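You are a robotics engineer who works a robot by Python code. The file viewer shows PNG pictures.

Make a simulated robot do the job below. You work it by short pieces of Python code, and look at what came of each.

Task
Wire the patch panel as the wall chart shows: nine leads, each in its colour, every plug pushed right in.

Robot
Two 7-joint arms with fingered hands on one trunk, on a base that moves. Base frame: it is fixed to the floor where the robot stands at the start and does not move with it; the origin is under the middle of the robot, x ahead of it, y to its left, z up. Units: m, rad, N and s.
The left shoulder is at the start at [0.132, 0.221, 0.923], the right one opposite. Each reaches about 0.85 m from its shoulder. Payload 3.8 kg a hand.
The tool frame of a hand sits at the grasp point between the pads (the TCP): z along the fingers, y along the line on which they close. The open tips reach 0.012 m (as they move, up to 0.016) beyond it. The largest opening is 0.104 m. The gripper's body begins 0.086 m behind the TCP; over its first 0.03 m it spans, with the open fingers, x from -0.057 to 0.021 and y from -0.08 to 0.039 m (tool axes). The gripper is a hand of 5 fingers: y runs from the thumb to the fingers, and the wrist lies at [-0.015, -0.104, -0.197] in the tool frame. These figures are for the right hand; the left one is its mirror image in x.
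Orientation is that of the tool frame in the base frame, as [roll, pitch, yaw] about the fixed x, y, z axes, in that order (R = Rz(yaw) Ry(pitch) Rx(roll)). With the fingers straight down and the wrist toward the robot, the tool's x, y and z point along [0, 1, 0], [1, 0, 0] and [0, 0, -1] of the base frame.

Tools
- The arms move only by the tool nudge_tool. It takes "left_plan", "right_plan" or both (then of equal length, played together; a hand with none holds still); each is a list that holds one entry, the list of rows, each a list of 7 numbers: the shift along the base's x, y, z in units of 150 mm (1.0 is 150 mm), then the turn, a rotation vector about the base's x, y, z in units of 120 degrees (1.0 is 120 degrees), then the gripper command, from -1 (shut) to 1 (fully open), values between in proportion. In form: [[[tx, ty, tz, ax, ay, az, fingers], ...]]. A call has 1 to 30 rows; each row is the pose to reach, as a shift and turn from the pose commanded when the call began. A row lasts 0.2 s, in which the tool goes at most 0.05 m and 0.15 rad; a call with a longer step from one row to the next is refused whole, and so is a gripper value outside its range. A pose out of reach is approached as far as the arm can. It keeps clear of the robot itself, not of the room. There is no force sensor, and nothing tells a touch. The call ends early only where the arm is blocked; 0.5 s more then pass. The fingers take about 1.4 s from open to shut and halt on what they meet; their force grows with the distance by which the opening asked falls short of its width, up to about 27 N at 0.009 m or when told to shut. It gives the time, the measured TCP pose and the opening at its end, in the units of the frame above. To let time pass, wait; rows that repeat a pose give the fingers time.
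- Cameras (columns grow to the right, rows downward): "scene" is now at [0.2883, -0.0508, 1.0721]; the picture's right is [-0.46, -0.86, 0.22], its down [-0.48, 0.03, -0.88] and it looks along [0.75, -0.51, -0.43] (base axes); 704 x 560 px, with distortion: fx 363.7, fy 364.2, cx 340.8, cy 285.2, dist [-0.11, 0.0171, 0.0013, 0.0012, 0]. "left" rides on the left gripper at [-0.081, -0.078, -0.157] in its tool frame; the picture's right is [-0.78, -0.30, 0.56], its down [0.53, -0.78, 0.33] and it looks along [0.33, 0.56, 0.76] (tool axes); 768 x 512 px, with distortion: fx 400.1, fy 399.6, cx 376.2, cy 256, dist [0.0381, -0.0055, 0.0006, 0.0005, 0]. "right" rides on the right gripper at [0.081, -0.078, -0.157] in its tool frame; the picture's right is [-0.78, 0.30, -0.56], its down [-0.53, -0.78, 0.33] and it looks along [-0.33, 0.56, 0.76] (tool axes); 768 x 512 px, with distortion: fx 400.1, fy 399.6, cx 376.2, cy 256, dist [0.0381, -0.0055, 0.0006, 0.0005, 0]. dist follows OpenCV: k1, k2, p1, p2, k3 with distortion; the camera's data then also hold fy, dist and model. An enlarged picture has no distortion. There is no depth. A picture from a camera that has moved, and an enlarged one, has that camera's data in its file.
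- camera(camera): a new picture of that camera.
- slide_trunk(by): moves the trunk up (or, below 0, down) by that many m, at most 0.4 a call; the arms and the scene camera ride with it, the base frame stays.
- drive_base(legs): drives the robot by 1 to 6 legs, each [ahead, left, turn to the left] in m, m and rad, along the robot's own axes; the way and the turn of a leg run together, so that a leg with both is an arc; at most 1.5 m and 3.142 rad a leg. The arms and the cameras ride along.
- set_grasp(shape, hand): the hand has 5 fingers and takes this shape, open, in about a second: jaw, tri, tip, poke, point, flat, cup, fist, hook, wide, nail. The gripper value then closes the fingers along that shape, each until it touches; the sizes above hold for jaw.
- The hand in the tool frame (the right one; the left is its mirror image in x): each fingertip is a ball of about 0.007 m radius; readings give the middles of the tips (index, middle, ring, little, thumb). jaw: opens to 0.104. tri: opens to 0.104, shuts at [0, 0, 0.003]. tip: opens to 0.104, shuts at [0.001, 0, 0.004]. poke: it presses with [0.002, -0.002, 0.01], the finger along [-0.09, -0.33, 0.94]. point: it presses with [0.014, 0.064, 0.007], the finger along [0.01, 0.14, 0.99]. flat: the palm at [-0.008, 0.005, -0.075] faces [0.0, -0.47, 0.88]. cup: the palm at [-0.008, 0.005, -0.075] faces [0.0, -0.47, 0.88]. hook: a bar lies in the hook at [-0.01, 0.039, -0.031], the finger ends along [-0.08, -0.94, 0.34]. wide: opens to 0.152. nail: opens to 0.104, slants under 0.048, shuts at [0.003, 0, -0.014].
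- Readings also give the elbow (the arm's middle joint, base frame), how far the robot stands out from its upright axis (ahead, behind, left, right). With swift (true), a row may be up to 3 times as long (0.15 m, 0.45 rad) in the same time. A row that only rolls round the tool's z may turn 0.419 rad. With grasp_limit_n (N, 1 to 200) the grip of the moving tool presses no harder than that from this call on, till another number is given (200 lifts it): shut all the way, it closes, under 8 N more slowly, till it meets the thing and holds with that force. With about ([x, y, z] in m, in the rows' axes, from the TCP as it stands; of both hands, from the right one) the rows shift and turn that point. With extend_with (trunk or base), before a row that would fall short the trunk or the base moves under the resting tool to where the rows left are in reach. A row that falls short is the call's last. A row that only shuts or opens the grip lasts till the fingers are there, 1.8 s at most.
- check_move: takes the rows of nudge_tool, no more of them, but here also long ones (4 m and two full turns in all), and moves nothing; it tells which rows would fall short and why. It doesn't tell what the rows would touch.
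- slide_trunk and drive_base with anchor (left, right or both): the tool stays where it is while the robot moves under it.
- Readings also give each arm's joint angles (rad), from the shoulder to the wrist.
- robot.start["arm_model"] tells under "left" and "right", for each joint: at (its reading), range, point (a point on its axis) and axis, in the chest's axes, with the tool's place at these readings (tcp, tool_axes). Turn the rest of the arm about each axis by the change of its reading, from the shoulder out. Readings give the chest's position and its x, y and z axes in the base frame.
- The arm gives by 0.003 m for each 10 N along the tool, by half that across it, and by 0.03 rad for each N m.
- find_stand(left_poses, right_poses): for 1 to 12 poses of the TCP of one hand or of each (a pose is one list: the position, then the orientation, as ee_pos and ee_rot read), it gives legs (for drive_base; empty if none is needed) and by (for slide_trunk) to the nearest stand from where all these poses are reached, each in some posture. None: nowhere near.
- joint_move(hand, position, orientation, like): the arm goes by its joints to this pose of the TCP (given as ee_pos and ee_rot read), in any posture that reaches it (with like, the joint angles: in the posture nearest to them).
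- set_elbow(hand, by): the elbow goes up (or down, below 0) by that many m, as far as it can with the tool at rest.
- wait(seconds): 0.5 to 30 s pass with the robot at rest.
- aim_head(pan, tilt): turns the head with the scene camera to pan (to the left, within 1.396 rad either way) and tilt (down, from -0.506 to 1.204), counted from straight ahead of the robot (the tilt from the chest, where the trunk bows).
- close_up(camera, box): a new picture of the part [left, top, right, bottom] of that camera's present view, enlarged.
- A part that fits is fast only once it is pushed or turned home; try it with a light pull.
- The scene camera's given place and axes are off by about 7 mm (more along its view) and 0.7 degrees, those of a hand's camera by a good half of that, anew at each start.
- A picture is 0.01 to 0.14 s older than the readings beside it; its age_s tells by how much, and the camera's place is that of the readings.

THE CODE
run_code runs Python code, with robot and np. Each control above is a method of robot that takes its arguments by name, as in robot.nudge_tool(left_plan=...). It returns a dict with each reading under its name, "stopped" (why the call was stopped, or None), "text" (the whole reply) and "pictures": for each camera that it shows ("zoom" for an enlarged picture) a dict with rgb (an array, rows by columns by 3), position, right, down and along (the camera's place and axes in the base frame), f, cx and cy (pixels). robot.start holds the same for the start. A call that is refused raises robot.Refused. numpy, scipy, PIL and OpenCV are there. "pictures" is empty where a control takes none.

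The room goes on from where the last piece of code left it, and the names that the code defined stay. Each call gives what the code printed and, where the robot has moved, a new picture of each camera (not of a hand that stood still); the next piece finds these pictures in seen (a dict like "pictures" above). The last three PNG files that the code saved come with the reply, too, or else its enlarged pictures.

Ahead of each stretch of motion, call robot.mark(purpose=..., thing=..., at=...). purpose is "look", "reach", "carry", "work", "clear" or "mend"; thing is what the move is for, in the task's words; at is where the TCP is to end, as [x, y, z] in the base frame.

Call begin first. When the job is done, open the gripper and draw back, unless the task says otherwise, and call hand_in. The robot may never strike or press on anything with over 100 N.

Request:
begin()

```text
The code runs in /workdir/runs/start0.
time_s: 0.0
left_ee_pos: [0.5968, -0.0176, 1.1786]
left_ee_rot: [3.141, 0.001, 1.57]
left_finger_gap: 0.1039
left_shape: jaw
left_fingertips: [[-0.0067, 0.0582, 0.0031], [0.0108, 0.0587, 0.0037], [0.0275, 0.0603, 0.0005], [0.0438, 0.057, -0.0189], [-0.0002, -0.0593, 0.0025]]
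left_joint angles: [2.866, -0.208, -1.272, 0.323, -1.754, 1.838, -2.606]
left_elbow: [0.3104, 0.1319, 1.1367]
right_ee_pos: [0.425, -0.3746, 1.1168]
right_ee_rot: [-3.141, 0.0, 1.571]
right_finger_gap: 0.1034
right_shape: jaw
right_fingertips: [[0.0063, 0.0588, 0.0027], [-0.011, 0.0586, 0.003], [-0.0277, 0.0593, -0.0012], [-0.0433, 0.0568, -0.019], [0.0003, -0.0596, 0.0026]]
right_joint angles: [0.819, 2.103, 0.494, 1.648, 2.098, -1.686, 0.314]
right_elbow: [0.0997, -0.4667, 1.0836]
trunk travel left (down, up): [-0.04, 0.417]
robot x, y, heading: [-0.0017, -0.0019, -0.002]
stands out: [0.673, 0.323, 0.292, 0.54]
chest position: [0.0964, -0.0001, 0.9394]
chest axes: [[0.9006, 0.0001, -0.4347], [0.0, 1.0, 0.0001], [0.4347, -0.0001, 0.9006]]
head pan, tilt: [-0.534, 0.058]
at 0 s; pictures: scene, right, left
```

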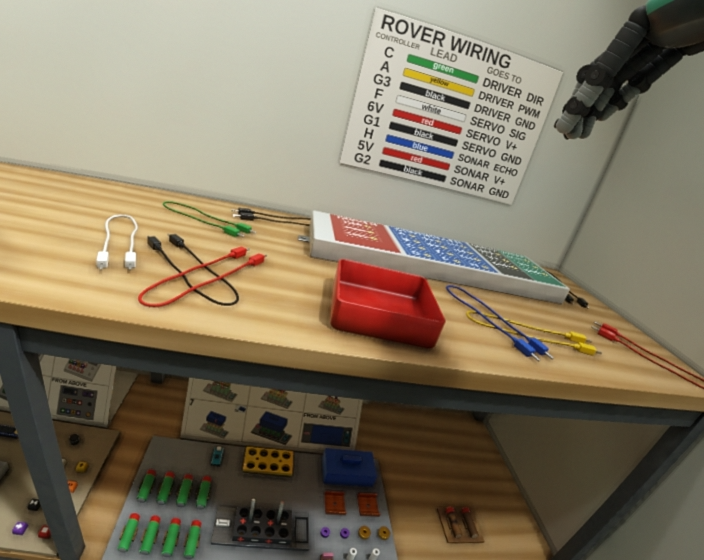

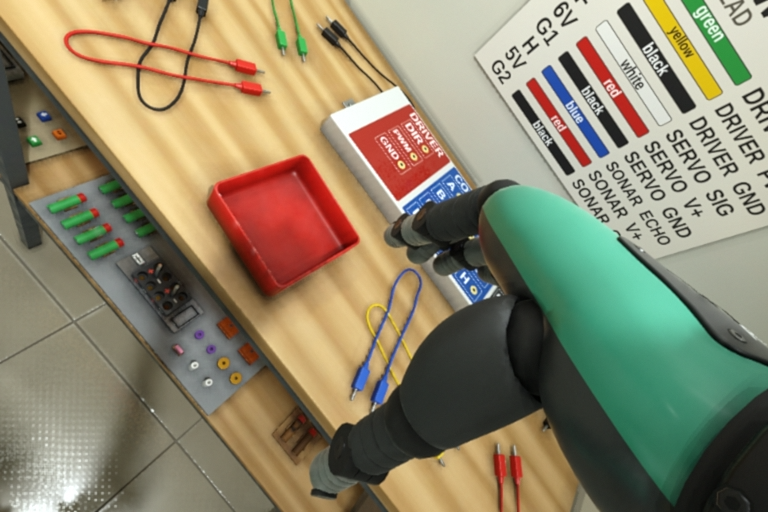

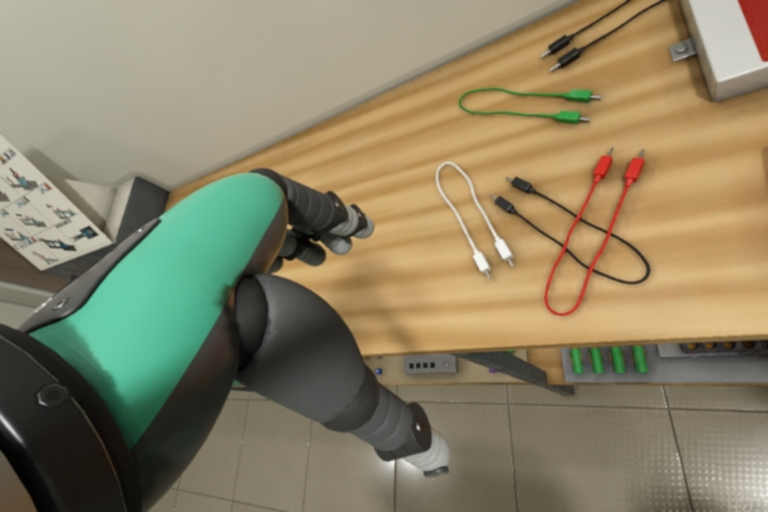

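```python
import json
print({k:(v if k!='pictures' else None) for k,v in robot.start.items() if k not in('text',)})
for k,p in robot.start['pictures'].items():
    print(k,{a:(b if a!='rgb' else b.shape) for a,b in p.items()})
r=robot.close_up(camera='scene',box=[330,0,580,210])
r=robot.close_up(camera='scene',box=[290,190,600,320])
print(r['text'])
print({a:(b if a!='rgb' else b.shape) for a,b in r['pictures']['zoom'].items()})
```

```text
{'stopped': None, 'time_s': 0.0, 'left_ee_pos': [0.5968, -0.0176, 1.1786], 'left_ee_rot': [3.141, 0.001, 1.57], 'left_finger_gap': 0.1039, 'left_shape': 'jaw', 'left_fingertips': [[-0.0067, 0.0582, 0.0031], [0.0108, 0.0587, 0.0037], [0.0275, 0.0603, 0.0005], [0.0438, 0.057, -0.0189], [-0.0002, -0.0593, 0.0025]], 'left_joint angles': [2.866, -0.208, -1.272, 0.323, -1.754, 1.838, -2.606], 'left_elbow': [0.3104, 0.1319, 1.1367], 'right_ee_pos': [0.425, -0.3746, 1.1168], 'right_ee_rot': [-3.141, 0.0, 1.571], 'right_finger_gap': 0.1034, 'right_shape': 'jaw', 'right_fingertips': [[0.0063, 0.0588, 0.0027], [-0.011, 0.0586, 0.003], [-0.0277, 0.0593, -0.0012], [-0.0433, 0.0568, -0.019], [0.0003, -0.0596, 0.0026]], 'right_joint angles': [0.819, 2.103, 0.494, 1.648, 2.098, -1.686, 0.314], 'right_elbow': [0.0997, -0.4667, 1.0836], 'trunk travel left (down, up)': [-0.04, 0.417], 'robot x, y, heading': [-0.0017, -0.0019, -0.002], 'stands out': [0.673, 0.323, 0.292, 0.54], 'chest position': [0.0964, -0.0001, 0.9394], 'chest axes': [[0.9006, 0.0001, -0.4347], [0.0, 1.0, 0.0001], [0.4347, -0.0001, 0.9006]], 'head pan, tilt': [-0.534, 0.058], 'pictures': None, 'arm_model': {'left': {'at': [2.86653, -0.20735, -1.27165, 0.32271, -1.75336, 1.83801, -2.60647], 'range': [[-1.15192, 2.96706], [-0.40143, 2.56563], [-2.56563, 2.56563], [0.03491, 2.51327], [-2.86234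, 2.86234], [-2.00713, 2.00713], [-3.00197, 3.00197]], 'point': [[0.0396, 0.1522, 0.0001], [0.0396, 0.2212, 0.0001], [0.0628, 0.2032, 0.0826], [0.1071, 0.1335, 0.2719], [0.1343, 0.1062, 0.374], [0.1666, -0.0035, 0.5655], [0.2155, -0.0035, 0.5403]], 'axis': [[-0.0001, -1.0, 0.0001], [-0.9625, 0.0001, 0.2713], [-0.2655, 0.2057, -0.9419], [0.9033, -0.2885, -0.3176], [-0.1448, 0.4917, -0.8586], [0.2332, 0.8603, 0.4533], [-0.8892, 0.0, 0.4575]], 'slides': [False, False, False, False, False, False, False], 'tcp': [0.3464, -0.0185, 0.4333], 'tool_axes': [[-0.0001, 1.0, -0.0002], [0.9005, 0.0001, 0.4349], [0.4349, -0.0001, -0.9005]]}, 'right': {'at': [0.81856, 2.10365, 0.49428, 1.64811, 2.09701, -1.68546, 0.31451], 'range': [[-1.15192, 2.96706], [-0.40143, 2.56563], [-2.56563, 2.56563], [0.03491, 2.51327], [-2.86234, 2.86234], [-2.00713, 2.00713], [-3.00197, 3.00197]], 'point': [[0.0396, -0.152, 0.0001], [0.0396, -0.221, 0.0002], [0.0071, -0.2964, 0.0306], [-0.0598, -0.4654, 0.1288], [-0.0354, -0.458, 0.2348], [0.0383, -0.3896, 0.4339], [0.0872, -0.3896, 0.4087]], 'axis': [[-0.0001, -1.0, 0.0001], [-0.683, 0.0, -0.7304], [-0.3711, -0.8613, 0.3471], [-0.8778, 0.4473, 0.1713], [0.3306, 0.3069, 0.8925], [0.1412, -0.9511, 0.2747], [0.8892, -0.0001, -0.4576]], 'slides': [False, False, False, False, False, False, False], 'tcp': [0.2181, -0.3746, 0.3016], 'tool_axes': [[0.0004, 1.0, 0.0004], [0.9005, -0.0005, 0.4348], [0.4348, 0.0002, -0.9005]]}}}
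scene {'position': array([ 0.2883, -0.0508,  1.0721]), 'right': array([-0.4587, -0.8606,  0.2213]), 'down': array([-0.4789,  0.0297, -0.8774]), 'along': array([ 0.7485, -0.5084, -0.4258]), 'f': 363.7, 'cx': 340.8, 'cy': 285.2, 'fy': 364.2, 'dist': array([-0.11  ,  0.0171,  0.0013,  0.0012,  0.    ]), 'model': 'radial', 'age_s': 0.055, 'rgb': (560, 704, 3)}
right {'position': array([ 0.3476, -0.2941,  1.2736]), 'right': array([ 0.2957, -0.7763,  0.5568]), 'down': array([-0.7765, -0.5348, -0.3332]), 'along': array([ 0.5565, -0.3338, -0.7609]), 'f': 400.1, 'cx': 376.2, 'cy': 256.0, 'fy': 399.6, 'dist': array([ 0.0381, -0.0055,  0.0006,  0.0005,  0.    ]), 'model': 'radial', 'age_s': 0.03, 'rgb': (512, 768, 3)}
left {'position': array([ 0.5196, -0.1   ,  1.3363]), 'right': array([-0.2974, -0.7754, -0.557 ]), 'down': array([-0.7766,  0.5358, -0.3313]), 'along': array([ 0.5554,  0.3341, -0.7616]), 'f': 400.1, 'cx': 376.2, 'cy': 256.0, 'fy': 399.6, 'dist': array([ 0.0381, -0.0055,  0.0006,  0.0005,  0.    ]), 'model': 'radial', 'age_s': 0.021, 'rgb': (512, 768, 3)}
2.15 times; it has an f, cx and cy of its own
{'position': array([ 0.2883, -0.0508,  1.0721]), 'right': array([-0.4587, -0.8606,  0.2213]), 'down': array([-0.4789,  0.0297, -0.8774]), 'along': array([ 0.7485, -0.5084, -0.4258]), 'f': 781.0, 'cx': 110.1, 'cy': 351.7, 'age_s': 0.055, 'rgb': (563, 704, 3)}
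at 0 s; pictures: 002_zoom.png, 003_zoom.png
```

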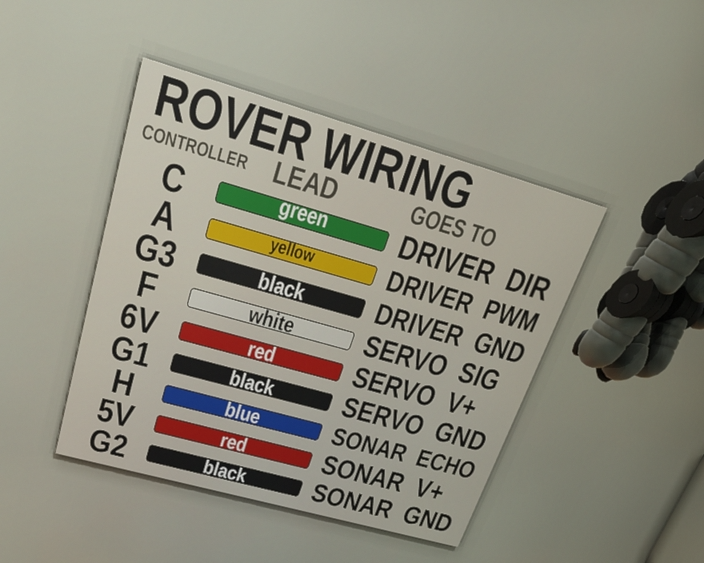

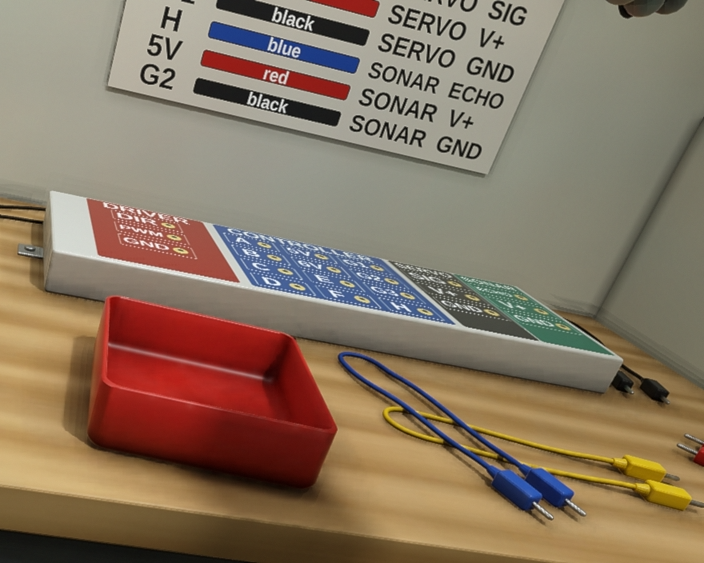

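```python
import cv2, numpy as np
from PIL import Image
from scipy.spatial.transform import Rotation as Rot
np.set_printoptions(precision=4,suppress=True,linewidth=160)
def Kof(p):
    return np.array([[p['f'],0,p['cx']],[0,p.get('fy',p['f']),p['cy']],[0,0,1.]]), np.array(p.get('dist',np.zeros(5)),float)
def Rof(p):
    R=np.array([p['right'],p['down'],p['along']],float).T
    u,s,vt=np.linalg.svd(R); return u@vt
def ray(p,uv):
    K,d=Kof(p)
    n=cv2.undistortPointsIter(np.array([[uv]],float),K,d,None,None,(3,100,1e-9))[0,0]
    v=Rof(p)@np.array([n[0],n[1],1.]); return np.array(p['position'],float),v/np.linalg.norm(v)
def onz(p,uv,z):
    o,v=ray(p,uv); return o+v*(z-o[2])/v[2]
def proj(p,P):
    K,d=Kof(p); P=np.atleast_2d(np.array(P,float))
    c=(P-np.array(p['position']))@Rof(p)
    return cv2.projectPoints(c,np.zeros(3),np.zeros(3),K,d)[0][:,0,:]
def tri(*obs):
    A=np.zeros((3,3));b=np.zeros(3);rs=[]
    for p,uv in obs:
        o,v=ray(p,uv);M=np.eye(3)-np.outer(v,v);A+=M;b+=M@o;rs.append((o,M))
    X=np.linalg.solve(A,b); return X,[np.linalg.norm(M@(X-o)) for o,M in rs]
def save(p,name):
    Image.fromarray(p['rgb'] if isinstance(p,dict) else p).save(name)
def zoom(cam,box,name=None):
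    p=robot.close_up(camera=cam,box=[int(b) for b in box])['pictures']['zoom']
    if name: save(p,name)
    return p
S0=robot.start['pictures']
print(tri((S0['left'],(602,97)),(S0['right'],(282,59)),(S0['scene'],(255,233))))
print(tri((S0['left'],(644,150)),(S0['right'],(271,93)),(S0['scene'],(268,254))))
print(tri((S0['left'],(682,48)),(S0['right'],(346,103)),(S0['scene'],(303,238))))
print(tri((S0['right'],(351,400)),(S0['scene'],(539,361))))
print(tri((S0['right'],(399,87)),(S0['scene'],(313,211))))
print(tri((S0['right'],(330,117)),(S0['scene'],(312,238))))
zL1=zoom('left',[420,130,680,330],'a.png')
zL2=zoom('left',[440,0,768,140],'b.png')
zR1=zoom('right',[300,70,520,310],'c.png')
```

```text
(array([ 0.8578, -0.2411,  0.8584]), [np.float64(0.0165758027429572), np.float64(0.014316398129050207), np.float64(0.0025505331481617847)])
(array([ 0.7848, -0.2454,  0.8488]), [np.float64(0.0028759752391169587), np.float64(0.0016725651531997875), np.float64(0.004317275620111159)])
(array([ 0.8725, -0.3422,  0.8464]), [np.float64(0.00696681008053906), np.float64(0.002819452369589086), np.float64(0.004390047714640309)])
(array([ 0.4712, -0.5201,  0.8395]), [np.float64(0.0004902645731682432), np.float64(0.0004902645731682123)])
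(array([ 0.9696, -0.3986,  0.8677]), [np.float64(0.0017024801867488936), np.float64(0.0017024801867490402)])
(array([ 0.8051, -0.3255,  0.868 ]), [np.float64(0.004296986358674701), np.float64(0.004296986358674634)])
at 0 s; pictures: a.png, b.png, c.png
```

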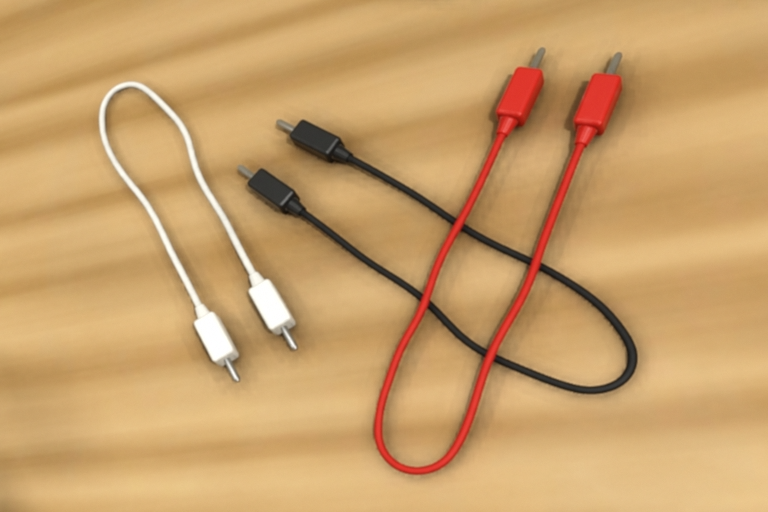

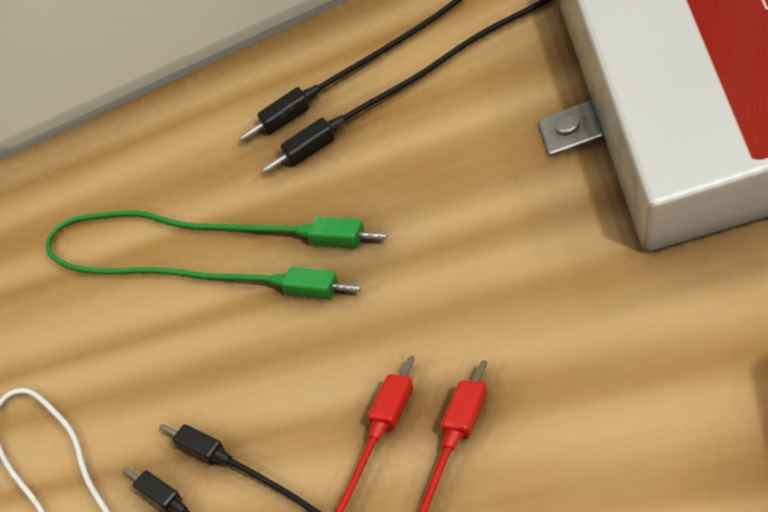

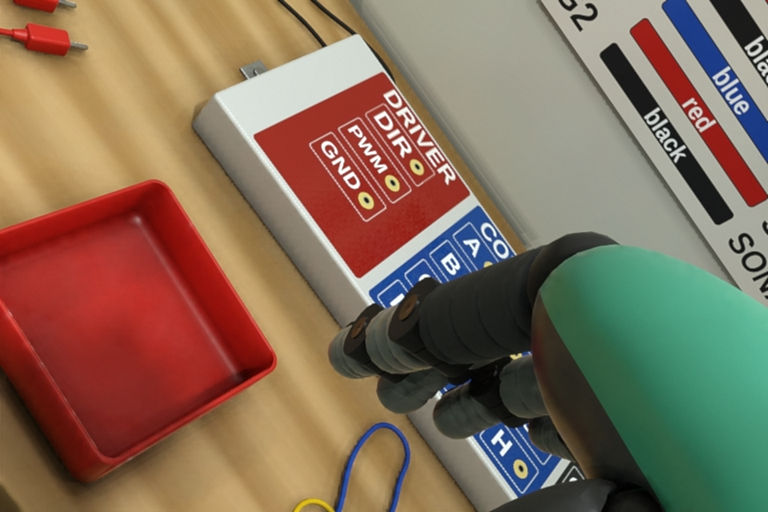

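```python
def ortho(p,z,xr,yr,res=0.001,org=(0,0),ang=0):
    # image: up = +u (x'), right = -v (y')
    us=np.arange(xr[1],xr[0],-res);vs=np.arange(yr[1],yr[0],-res)
    U,V=np.meshgrid(us,vs,indexing='ij')
    c,s=np.cos(ang),np.sin(ang)
    P=np.stack([org[0]+c*U-s*V,org[1]+s*U+c*V,np.full_like(U,z)],-1).reshape(-1,3)
    C=(P-np.array(p['position']))@Rof(p)
    K,d=Kof(p)
    x=C[:,0]/C[:,2];y=C[:,1]/C[:,2];r2=x*x+y*y
    k=1+d[0]*r2+d[1]*r2*r2
    xd=x*k+2*d[2]*x*y+d[3]*(r2+2*x*x);yd=y*k+d[2]*(r2+2*y*y)+2*d[3]*x*y
    mx=K[0,0]*xd+K[0,2];my=K[1,1]*yd+K[1,2]
    bad=(C[:,2]<0.01)|(r2>2.5);mx[bad]=-10;my[bad]=-10
    return cv2.remap(p['rgb'],mx.reshape(U.shape).astype('f4'),my.reshape(U.shape).astype('f4'),cv2.INTER_CUBIC)
def grid(im,xr,yr,res,step=0.1):
    im=im.copy()
    for x in np.arange(np.ceil(xr[0]/step)*step,xr[1],step):
        r=int(round((xr[1]-x)/res));cv2.line(im,(0,r),(12,r),(0,0,255),1);cv2.putText(im,'%.2f'%x,(14,r+4),0,0.4,(0,0,255),1)
        for y in np.arange(np.ceil(yr[0]/step)*step,yr[1],step):
            c=int(round((yr[1]-y)/res));cv2.drawMarker(im,(c,r),(255,0,255),0,6,1)
    for y in np.arange(np.ceil(yr[0]/step)*step,yr[1],step):
        c=int(round((yr[1]-y)/res));cv2.putText(im,'%.2f'%y,(c-15,12),0,0.4,(0,0,255),1)
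    return im
xr=(0.1,1.3);yr=(-1.3,0.3)
for k in S0:
    save(grid(ortho(S0[k],0.84,xr,yr,0.0015),xr,yr,0.0015),k+'_o.png')
```

```text
at 0 s; pictures: scene_o.png, right_o.png, left_o.png
```

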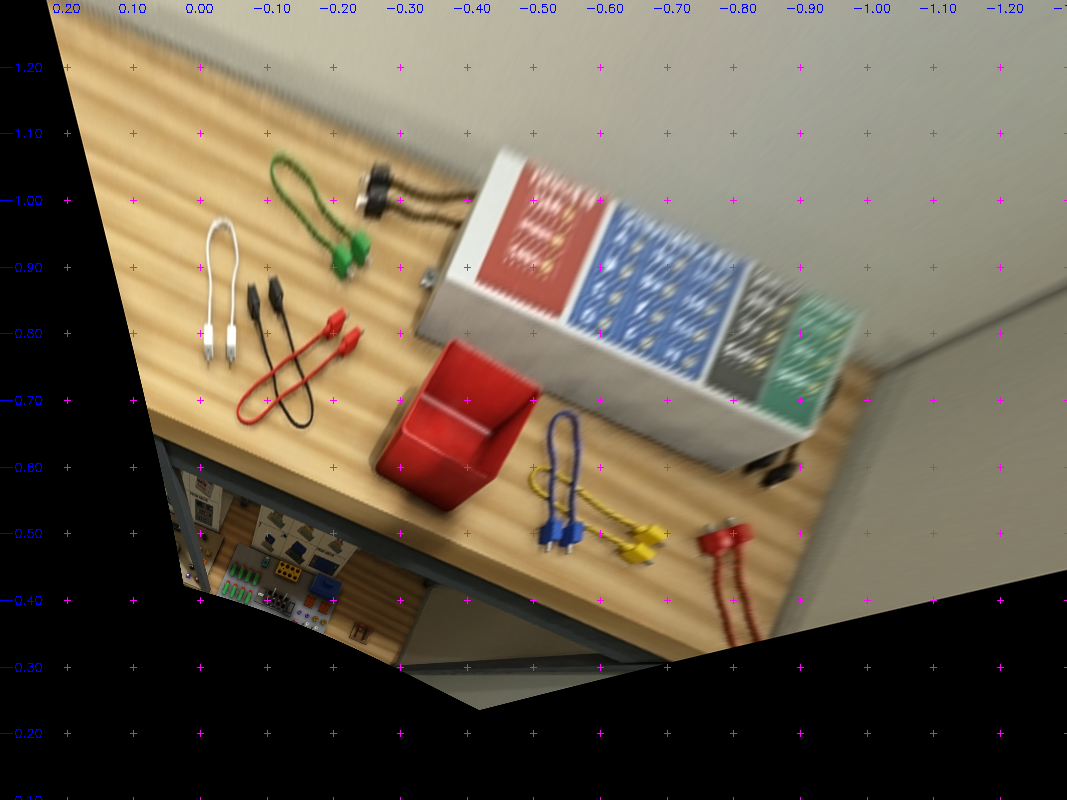

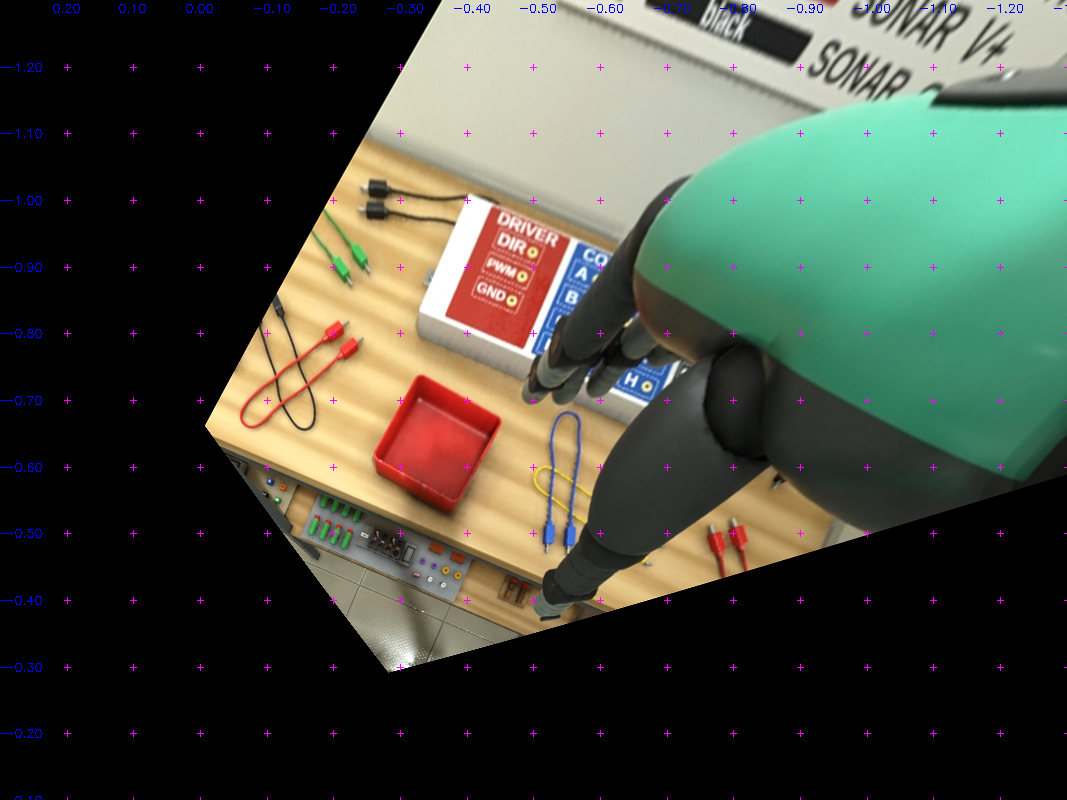

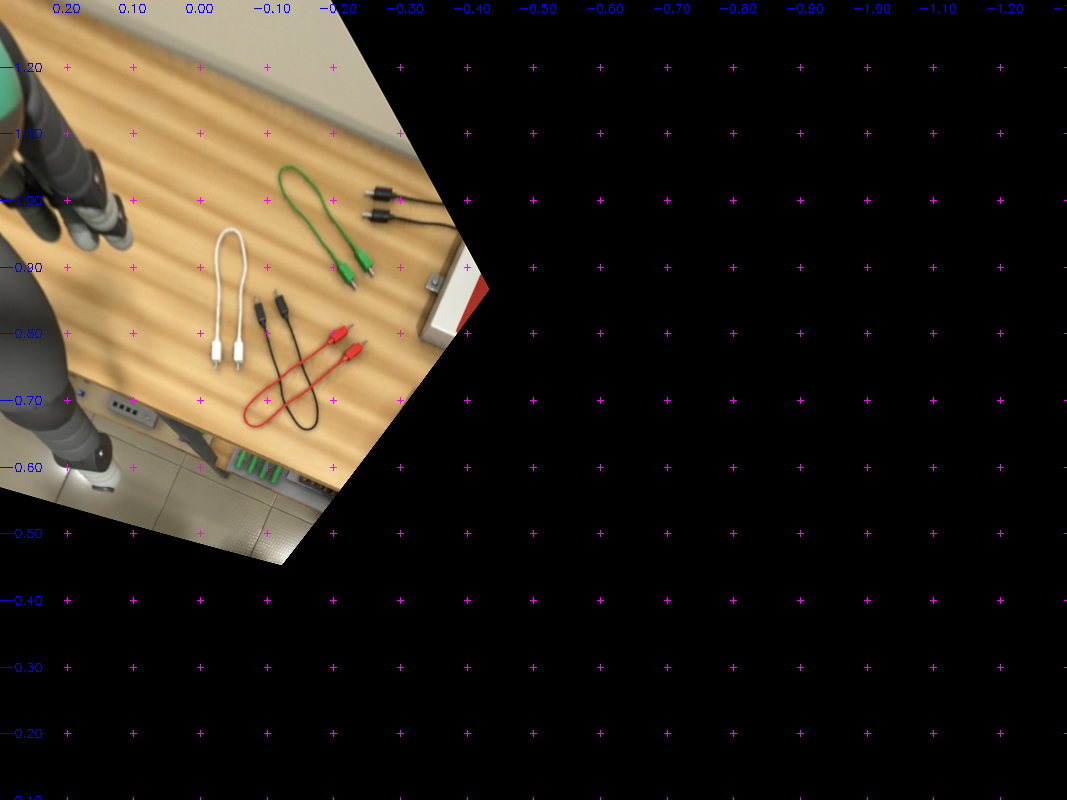

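```python
def show(r,keys=None):
    for k,v in r.items():
        if k in('text','pictures'):continue
        if keys is None or any(a in k for a in keys): print(k,v)
robot.mark(purpose='look',thing='patch panel and leads',at=[0.425,-0.375,1.45])
r=robot.slide_trunk(by=0.33)
r=robot.aim_head(pan=-0.55,tilt=0.62)
show(r)
```

```text
stopped None
time_s 2.7
left_ee_pos [0.5906, -0.0175, 1.2143]
left_ee_rot [3.131, 0.002, 1.57]
left_finger_gap 0.1039
left_shape jaw
left_fingertips [[-0.0067, 0.0582, 0.0031], [0.0108, 0.0587, 0.0037], [0.0275, 0.0603, 0.0005], [0.0438, 0.057, -0.0189], [-0.0002, -0.0593, 0.0025]]
left_joint angles [2.813, -0.236, -1.29, 0.262, -1.749, 1.812, -2.639]
left_elbow [0.2945, 0.1251, 1.1739]
right_ee_pos [0.4181, -0.3743, 1.1497]
right_ee_rot [3.134, 0.004, 1.571]
right_finger_gap 0.1039
right_shape jaw
right_fingertips [[0.0063, 0.0588, 0.0027], [-0.011, 0.0586, 0.003], [-0.0277, 0.0593, -0.0012], [-0.0433, 0.0568, -0.019], [0.0003, -0.0596, 0.0026]]
right_joint angles [0.733, 2.1, 0.511, 1.646, 2.08, -1.669, 0.316]
right_elbow [0.0867, -0.4653, 1.1193]
trunk travel left (down, up) [-0.067, 0.39]
robot x, y, heading [0.0032, -0.0, -0.002]
stands out [0.666, 0.323, 0.292, 0.54]
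chest position [0.0808, -0.0001, 0.9733]
chest axes [[0.9236, 0.0, -0.3834], [0.0, 1.0, 0.0001], [0.3834, -0.0001, 0.9236]]
head pan, tilt [-0.552, 0.62]
at 3 s; pictures: scene, right, left
```

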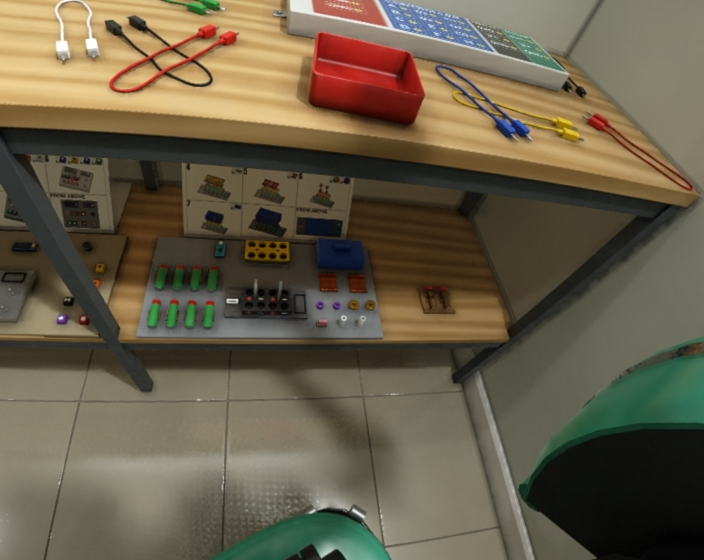

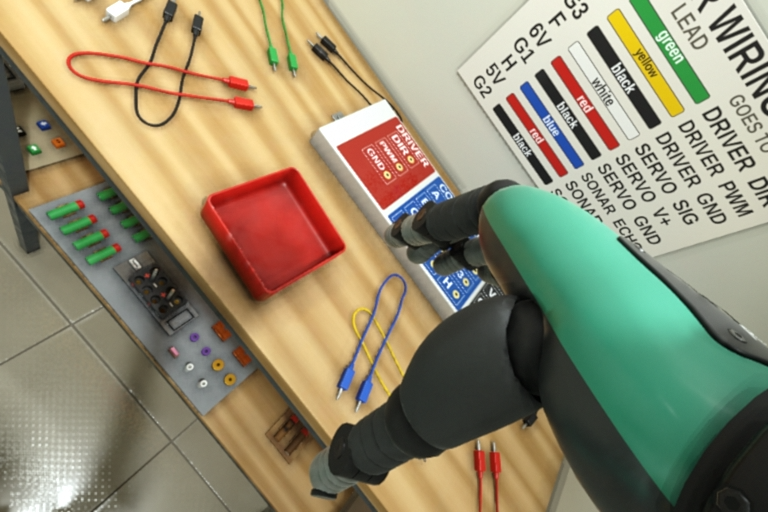

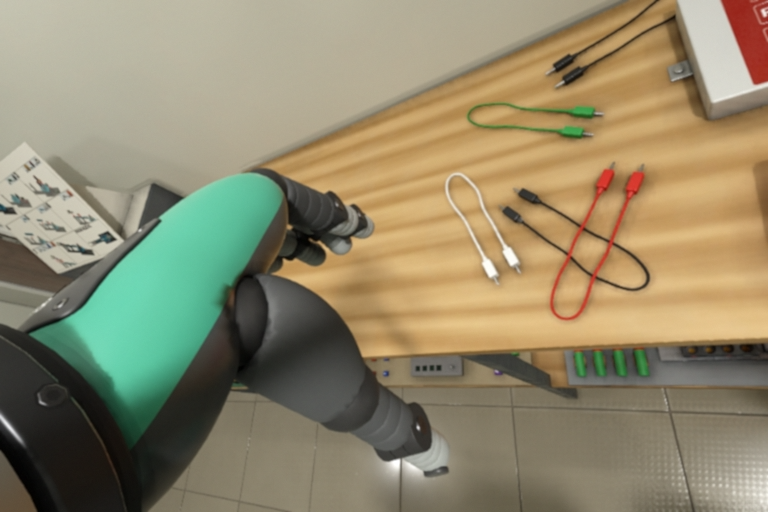

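```python
AM=robot.start['arm_model']
ST=dict(r)
def chestT(st):
    T=np.eye(4);R=np.array(st['chest axes']).T;u,s,vt=np.linalg.svd(R);T[:3,:3]=u@vt;T[:3,3]=st['chest position'];return T
def rotm(ax,a):
    x,y,z=ax;c=np.cos(a);s=np.sin(a);C=1-c
    return np.array([[c+x*x*C,x*y*C-z*s,x*z*C+y*s],[y*x*C+z*s,c+y*y*C,y*z*C-x*s],[z*x*C-y*s,z*y*C+x*s,c+z*z*C]])
MOD={}
for h in AM:
    m=AM[h];R=np.array(m['tool_axes']).T;u,s,vt=np.linalg.svd(R)
    ax=np.array(m['axis']);ax/=np.linalg.norm(ax,axis=1)[:,None]
    MOD[h]=dict(at=np.array(m['at']),rng=np.array(m['range']),pt=np.array(m['point']),ax=ax,tcp=np.array(m['tcp']),R=u@vt)
def fk(h,q,Tc=np.eye(4)):
    m=MOD[h];R=Tc[:3,:3].copy();t=Tc[:3,3].copy();pts=[];axs=[]
    for i in range(7):
        pts.append(R@m['pt'][i]+t);axs.append(R@m['ax'][i])
        Ri=rotm(m['ax'][i],q[i]-m['at'][i]);t=t+R@(m['pt'][i]-Ri@m['pt'][i]);R=R@Ri
    return R@m['tcp']+t,R@m['R'],np.array(pts),np.array(axs)
def RPY(e): return Rot.from_euler('xyz',e).as_matrix()
for h in ('left','right'):
    p,R,pts,axs=fk(h,ST[h+'_joint angles'],chestT(ST));print(h,p,Rot.from_matrix(R).as_euler('xyz'));print(pts)
    p,R,pts,axs=fk(h,np.zeros(7));print('zero',p);print(R);print(np.c_[pts,axs])
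    p,R,pts,axs=fk(h,ST[h+'_joint angles'],chestT(ST));print('wrist in tool',(pts[5]-p)@R,(pts[6]-p)@R,axs[6]@R)
print([a for a in dir(robot) if not a.startswith('_')])
```

```text
left [ 0.5893 -0.0185  1.2134] [3.1311 0.0006 1.5699]
[[ 0.1174  0.1521  0.9582]
 [ 0.1174  0.2211  0.9582]
 [ 0.1736  0.2006  1.0222]
 [ 0.2944  0.1252  1.1718]
 [ 0.365   0.1011  1.2514]
 [ 0.4828 -0.0033  1.4095]
 [ 0.5163 -0.0034  1.3659]]
zero [ 0.0047  0.2063 -0.8403]
[[ 0.0001  0.7989 -0.6014]
 [ 1.     -0.0001  0.0001]
 [ 0.     -0.6014 -0.7989]]
[[ 0.0396  0.1522  0.0001 -0.0001 -1.      0.0001]
 [ 0.0396  0.2212  0.0001  1.     -0.0001  0.0003]
 [ 0.0397  0.2212 -0.0875 -0.0003  0.      1.    ]
 [ 0.0693  0.2212 -0.2919 -0.0001 -1.     -0.    ]
 [ 0.0397  0.2212 -0.3969 -0.0004 -0.0001  1.    ]
 [ 0.0398  0.2212 -0.62   -0.0001 -1.     -0.    ]
 [ 0.0399  0.2213 -0.675  -0.0004 -0.      1.    ]]
wrist in tool [ 0.015  -0.1044 -0.1972] [ 0.015  -0.0713 -0.1533] [-0.     -0.6018 -0.7987]
right [ 0.4178 -0.3748  1.1502] [3.1345 0.0045 1.5691]
[[ 0.1174 -0.1521  0.9582]
 [ 0.1175 -0.2211  0.9583]
 [ 0.1027 -0.2967  1.    ]
 [ 0.0885 -0.4659  1.1176]
 [ 0.1576 -0.4581  1.2015]
 [ 0.312  -0.3888  1.3468]
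 [ 0.3454 -0.389   1.3031]]
zero [ 0.0047 -0.2062 -0.8403]
[[ 0.0002  0.7989 -0.6015]
 [ 1.     -0.0003  0.    ]
 [-0.0002 -0.6015 -0.7989]]
[[ 0.0396 -0.152   0.0001 -0.0001 -1.      0.0001]
 [ 0.0397 -0.221   0.0002 -1.      0.0001 -0.0004]
 [ 0.0397 -0.221  -0.0874  0.0004 -0.0001 -1.    ]
 [ 0.0693 -0.221  -0.2918 -0.0001 -1.      0.0002]
 [ 0.0398 -0.2211 -0.3968  0.0004 -0.0001 -1.    ]
 [ 0.04   -0.2212 -0.6198 -0.0002 -1.      0.0002]
 [ 0.04   -0.2211 -0.6749  0.0004 -0.0001 -1.    ]]
wrist in tool [-0.015  -0.1044 -0.1973] [-0.015  -0.0713 -0.1534] [0.0001 0.6018 0.7987]
['Refused', 'start']
at 3 s; pictures: none, as the robot has not moved
```

```python
robot.mark(purpose='look',thing='patch panel and leads',at=[0.418,-0.374,1.15])
r=robot.slide_trunk(by=0.30,anchor='both');ST=dict(r)
print(r['text'])
```

```text
time_s: 7.8
left_ee_pos: [0.591, -0.0175, 1.2131]
left_ee_rot: [3.131, 0.002, 1.57]
left_finger_gap: 0.1039
left_shape: jaw
left_fingertips: [[-0.0067, 0.0582, 0.0031], [0.0108, 0.0587, 0.0037], [0.0275, 0.0603, 0.0005], [0.0438, 0.057, -0.0189], [-0.0002, -0.0593, 0.0025]]
left_joint angles: [1.881, 0.253, -1.632, 1.297, -1.88, 1.332, -2.049]
left_elbow: [0.2956, 0.2673, 1.3751]
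right_ee_pos: [0.4186, -0.3758, 1.1487]
right_ee_rot: [3.136, 0.004, 1.57]
right_finger_gap: 0.1039
right_shape: jaw
right_fingertips: [[0.0063, 0.0588, 0.0027], [-0.011, 0.0586, 0.003], [-0.0277, 0.0593, -0.0012], [-0.0433, 0.0568, -0.019], [0.0003, -0.0596, 0.0026]]
right_joint angles: [0.766, 1.77, -0.646, 2.166, 1.419, -1.005, 0.564]
right_elbow: [0.0063, -0.5111, 1.3398]
trunk travel left (down, up): [-0.367, 0.09]
robot x, y, heading: [0.0032, -0.0, -0.002]
stands out: [0.666, 0.323, 0.333, 0.581]
chest position: [-0.0235, -0.0005, 1.2938]
chest axes: [[0.9997, 0.0, -0.024], [0.0, 1.0, 0.0001], [0.024, -0.0001, 0.9997]]
head pan, tilt: [-0.552, 0.62]
at 8 s; pictures: scene
```

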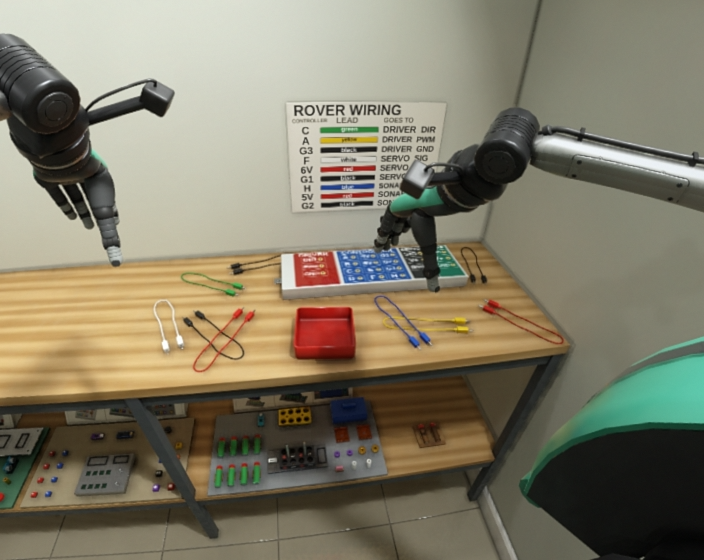

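```python
S1=dict(seen); print({k:(v['position']) for k,v in S1.items()})
z1=zoom('scene',[270,225,410,315],'a.png')
z2=zoom('scene',[380,225,580,365],'b.png')
z3=zoom('scene',[140,240,290,380],'c.png')
```

```text
{'scene': array([ 0.0911, -0.0496,  1.4374]), 'right': array([ 0.3401, -0.2944,  1.3056]), 'left': array([ 0.5113, -0.0984,  1.3701])}
at 8 s; pictures: a.png, b.png, c.png
```

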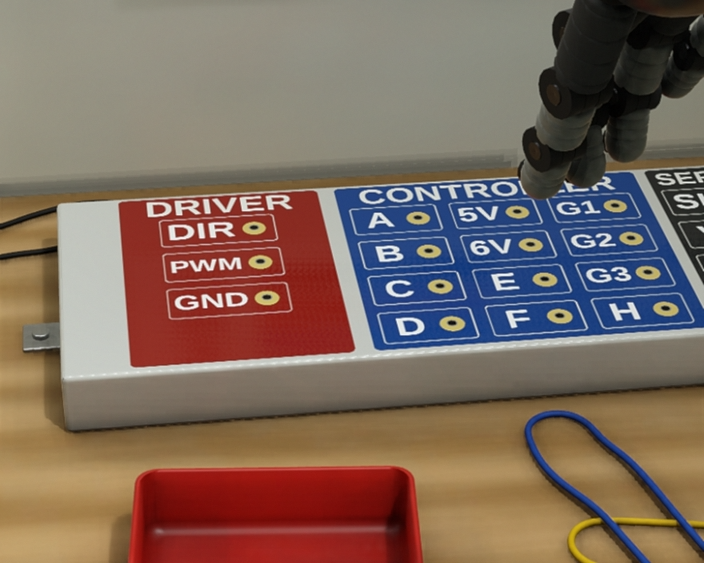

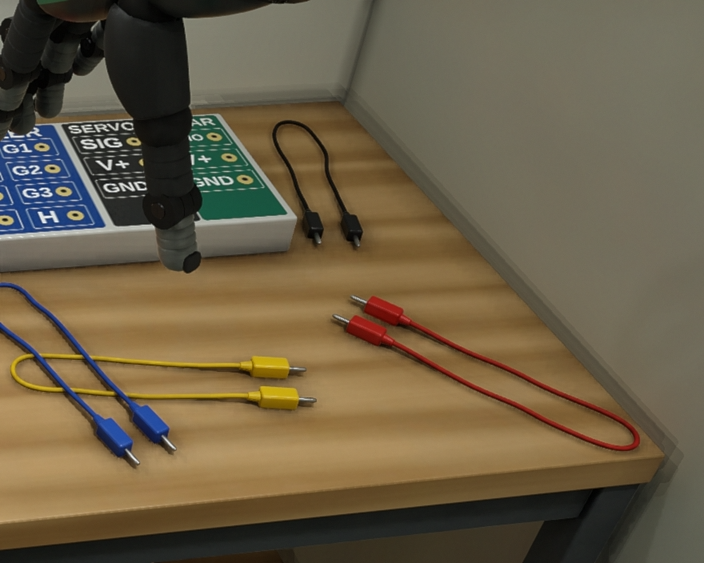

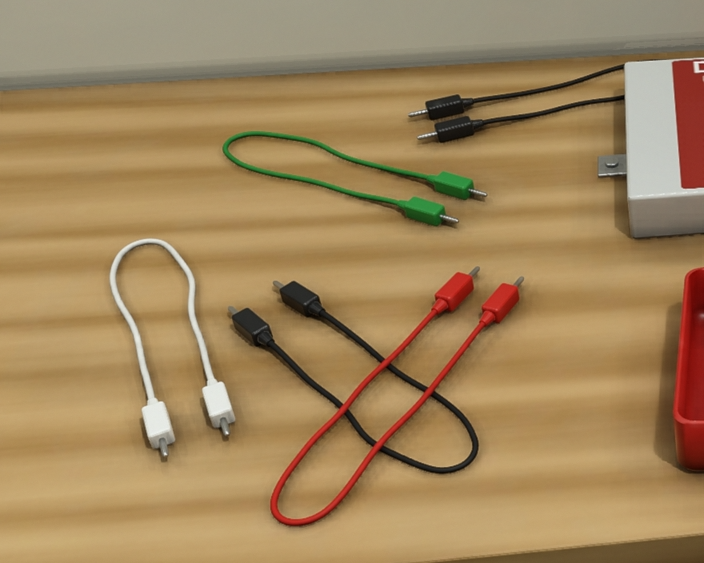

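```python
def find_rings(p,minA=30):
    hsv=cv2.cvtColor(p['rgb'],cv2.COLOR_RGB2HSV).astype(int)
    m=((hsv[...,0]>17)&(hsv[...,0]<36)&(hsv[...,1]>60)&(hsv[...,2]>110)).astype('u1')
    cs,hi=cv2.findContours(m,cv2.RETR_CCOMP,cv2.CHAIN_APPROX_NONE);out=[]
    for i,c in enumerate(cs):
        if hi[0][i][3]>=0 or len(c)<12: continue
        A=cv2.contourArea(c)
        if A<minA: continue
        e=cv2.fitEllipse(c);Ae=np.pi*e[1][0]*e[1][1]/4
        if abs(A/Ae-1)<0.08 and hi[0][i][2]>=0: out.append((np.array(e[0]),e[1]))
    return out
ra=find_rings(z1);rb=find_rings(zR1)
for c,s in ra: print(c,np.round(s,1),onz(z1,c,0.87))
for c,s in rb: print(c,np.round(s,1),onz(zR1,c,0.87))
for a,b in [((254,228),(417,167)),((260,262),(392,183)),((266,297),(366,201)),((665,309),(521,469))]:
    print(tri((z1,a),(zR1,b)))
print(tri((z3,(523,278)),(zL1,(618,54))),tri((z3,(479,268)),(zL1,(542,49))),tri((z3,(164,458)),(zL1,(238,380))),tri((z3,(522,278)),(zR1,(87,47))))
```

```text
[451.9171 323.1656] [12.2 22.5] [ 0.7379 -0.5154  0.87  ]
[559.4304 315.856 ] [12.  22.8] [ 0.7139 -0.5694  0.87  ]
[665.361  308.4418] [11.7 23.1] [ 0.6901 -0.6235  0.87  ]
[266.6128 297.6533] [12.6 22.6] [ 0.8095 -0.4414  0.87  ]
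[439.8625 286.1199] [11.6 21.9] [ 0.7706 -0.5294  0.87  ]
[544.5504 279.1339] [11.6 21.4] [ 0.7467 -0.5835  0.87  ]
[647.6269 272.391 ] [11.1 21.8] [ 0.7227 -0.6375  0.87  ]
[259.927 261.719] [11.8 21.7] [ 0.8423 -0.4555  0.87  ]
[428.4352 250.945 ] [10.5 21.4] [ 0.8034 -0.5434  0.87  ]
[530.3892 244.4679] [10.8 21.1] [ 0.7794 -0.5976  0.87  ]
[630.7832 238.1204] [10.1 21.2] [ 0.7555 -0.6515  0.87  ]
[253.7054 227.6993] [11.  21.1] [ 0.8752 -0.4697  0.87  ]
[417.77   217.7572] [10.  20.3] [ 0.8361 -0.5575  0.87  ]
[517.0959 211.7913] [10.  20.5] [ 0.812  -0.6115  0.87  ]
[614.873  205.8061] [ 9.9 20.6] [ 0.7881 -0.6655  0.87  ]
[520.1912 468.5843] [10.5 17.3] [ 0.6948 -0.6442  0.87  ]
[374.3413 474.8931] [45.5 94.5] [ 0.6198 -0.5301  0.87  ]
[365.5028 200.2328] [11.1 17.2] [ 0.8146 -0.4554  0.87  ]
[392.0355 182.8905] [10.2 16.4] [ 0.8485 -0.4701  0.87  ]
[416.27   166.6379] [ 9.6 15.5] [ 0.8822 -0.4844  0.87  ]
(array([ 0.9525, -0.5106,  0.8155]), [np.float64(0.0013556090806298975), np.float64(0.0013556090806295942)])
(array([ 0.9117, -0.4926,  0.8182]), [np.float64(0.0006181375576538103), np.float64(0.0006181375576539826)])
(array([ 0.8739, -0.4765,  0.8191]), [np.float64(0.0005338033777150769), np.float64(0.0005338033777155269)])
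(array([ 0.7452, -0.6859,  0.8149]), [np.float64(0.007270593803444491), np.float64(0.007270593803444419)])
(array([ 0.7818, -0.2392,  0.8509]), [np.float64(0.007003398016108738), np.float64(0.007003398016108759)]) (array([ 0.8064, -0.2189,  0.8499]), [np.float64(0.007191240633464953), np.float64(0.007191240633464865)]) (array([ 0.7486, -0.0155,  0.8369]), [np.float64(0.007993724521875146), np.float64(0.007993724521875177)]) (array([ 0.8192, -0.2419,  0.8167]), [np.float64(0.0005777957932623687), np.float64(0.000577795793262367)])
at 8 s; pictures: none, as the robot has not moved
```

```python
robot.mark(purpose='reach',thing='plugs',at=[0.418,-0.374,1.15])
for h in('left','right'):
    r=robot.set_grasp(shape='tip',hand=h);print(r['stopped'])
robot.mark(purpose='look',thing='room before the bench',at=[0.418,-0.374,1.15])
r=robot.aim_head(pan=-0.3,tilt=0.95);ST=dict(r)
show(r,['finger','stopped','stands'])
```

```text
None
None
stopped None
left_finger_gap 0.1018
left_fingertips [[0.0003, 0.0563, 0.0035], [0.0085, -0.0038, -0.0468], [0.0252, -0.0069, -0.0552], [0.0373, -0.0077, -0.061], [0.0005, -0.0602, 0.0022]]
right_finger_gap 0.0976
right_fingertips [[-0.0001, 0.0583, 0.0016], [-0.0086, -0.0041, -0.0465], [-0.0247, -0.0083, -0.0548], [-0.0355, -0.0086, -0.0606], [0.0005, -0.0601, 0.002]]
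stands out [0.656, 0.323, 0.333, 0.581]
at 11 s; pictures: scene, right
```

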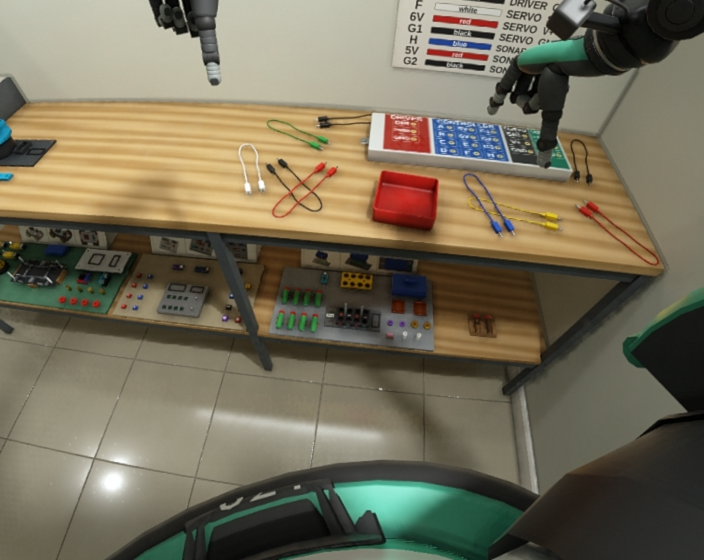

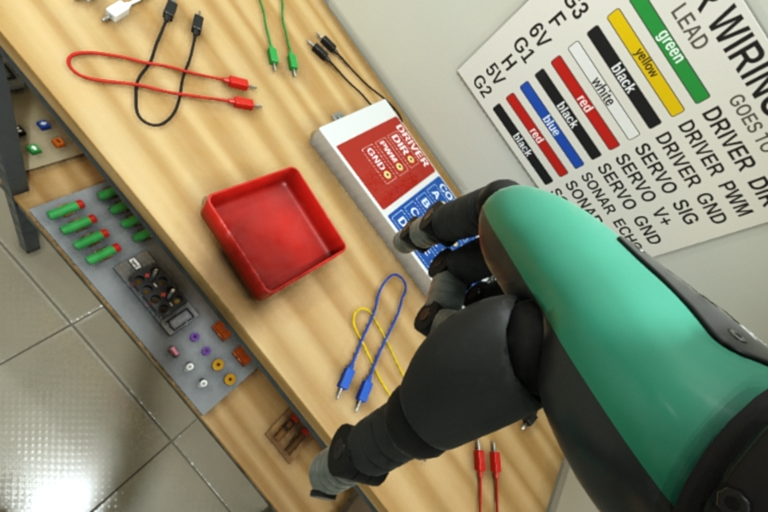

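```python
S2=dict(seen)
zh1=zoom('scene',[130,0,250,96],'a.png')
zh2=zoom('scene',[470,0,690,176],'b.png')
zp=zoom('scene',[365,70,580,240])
ANG=np.radians(-23.5)
def T2B(u,v,z=None):
    c,s=np.cos(ANG),np.sin(ANG);x,y=c*u-s*v,s*u+c*v
    return np.array([x,y] if z is None else [x,y,z])
def B2T(P):
    P=np.array(P,float);c,s=np.cos(ANG),np.sin(ANG);Q=P.copy();Q[...,0]=c*P[...,0]+s*P[...,1];Q[...,1]=-s*P[...,0]+c*P[...,1];return Q
xr=(0.5,1.2);yr=(-0.75,0.45)
save(grid(ortho(S1['scene'],0.84,xr,yr,0.001,ang=ANG),xr,yr,0.001),'c.png')
for c,s in find_rings(zp,15): print(c,np.round(s,1),B2T(onz(zp,c,0.87)))
print('legs',B2T(onz(S2['scene'],(268,370),0)),B2T(onz(S2['scene'],(506,395),0)),'skirting',B2T(onz(S2['scene'],(520,480),0)))
```

```text
[415.8424 301.761 ] [ 7.4 14.8] [ 0.8823 -0.3017  0.87  ]
[341.8921 295.8876] [ 7.7 14.5] [ 0.883  -0.2425  0.87  ]
[608.5875 290.5945] [ 8.1 15.8] [ 0.9165 -0.4623  0.87  ]
[268.3271 289.9362] [ 7.7 14.2] [ 0.8838 -0.1831  0.87  ]
[514.7563 283.4888] [ 8.7 17.1] [ 0.9171 -0.387   0.87  ]
[409.5002 275.4467] [ 7. 14.] [ 0.9179 -0.3016  0.87  ]
[337.1209 269.6576] [ 7.1 14. ] [ 0.9187 -0.2423  0.87  ]
[265.4647 264.3137] [ 7.  13.8] [ 0.9191 -0.1831  0.87  ]
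[506.3341 257.9791] [ 7.9 16.7] [ 0.9527 -0.3868  0.87  ]
[149.8985 255.1242] [ 8.2 13.9] [ 0.9204 -0.0865  0.87  ]
[403.5672 250.275 ] [ 6.6 13.9] [ 0.9535 -0.3015  0.87  ]
[332.7537 244.7724] [ 6.5 13.9] [ 0.9543 -0.2422  0.87  ]
[262.5736 239.4368] [ 6.7 13.4] [ 0.9549 -0.1829  0.87  ]
[498.2195 233.5795] [ 8.  15.9] [ 0.9883 -0.3866  0.87  ]
[149.5785 230.8534] [ 7.8 13.3] [ 0.9559 -0.0865  0.87  ]
[397.6168 226.1964] [ 6.4 13.5] [ 0.989  -0.3012  0.87  ]
[328.3443 221.0078] [ 6.1 13.7] [ 0.9897 -0.2419  0.87  ]
[259.8051 215.9457] [ 6.1 13. ] [ 0.9902 -0.1827  0.87  ]
[149.426  207.4639] [ 7.3 13.4] [ 0.9916 -0.0865  0.87  ]
legs [0.5911 0.3566 0.    ] [ 0.5881 -0.6074  0.    ] skirting [ 0.2735 -0.6245  0.    ]
at 14 s; pictures: a.png, b.png, c.png
```

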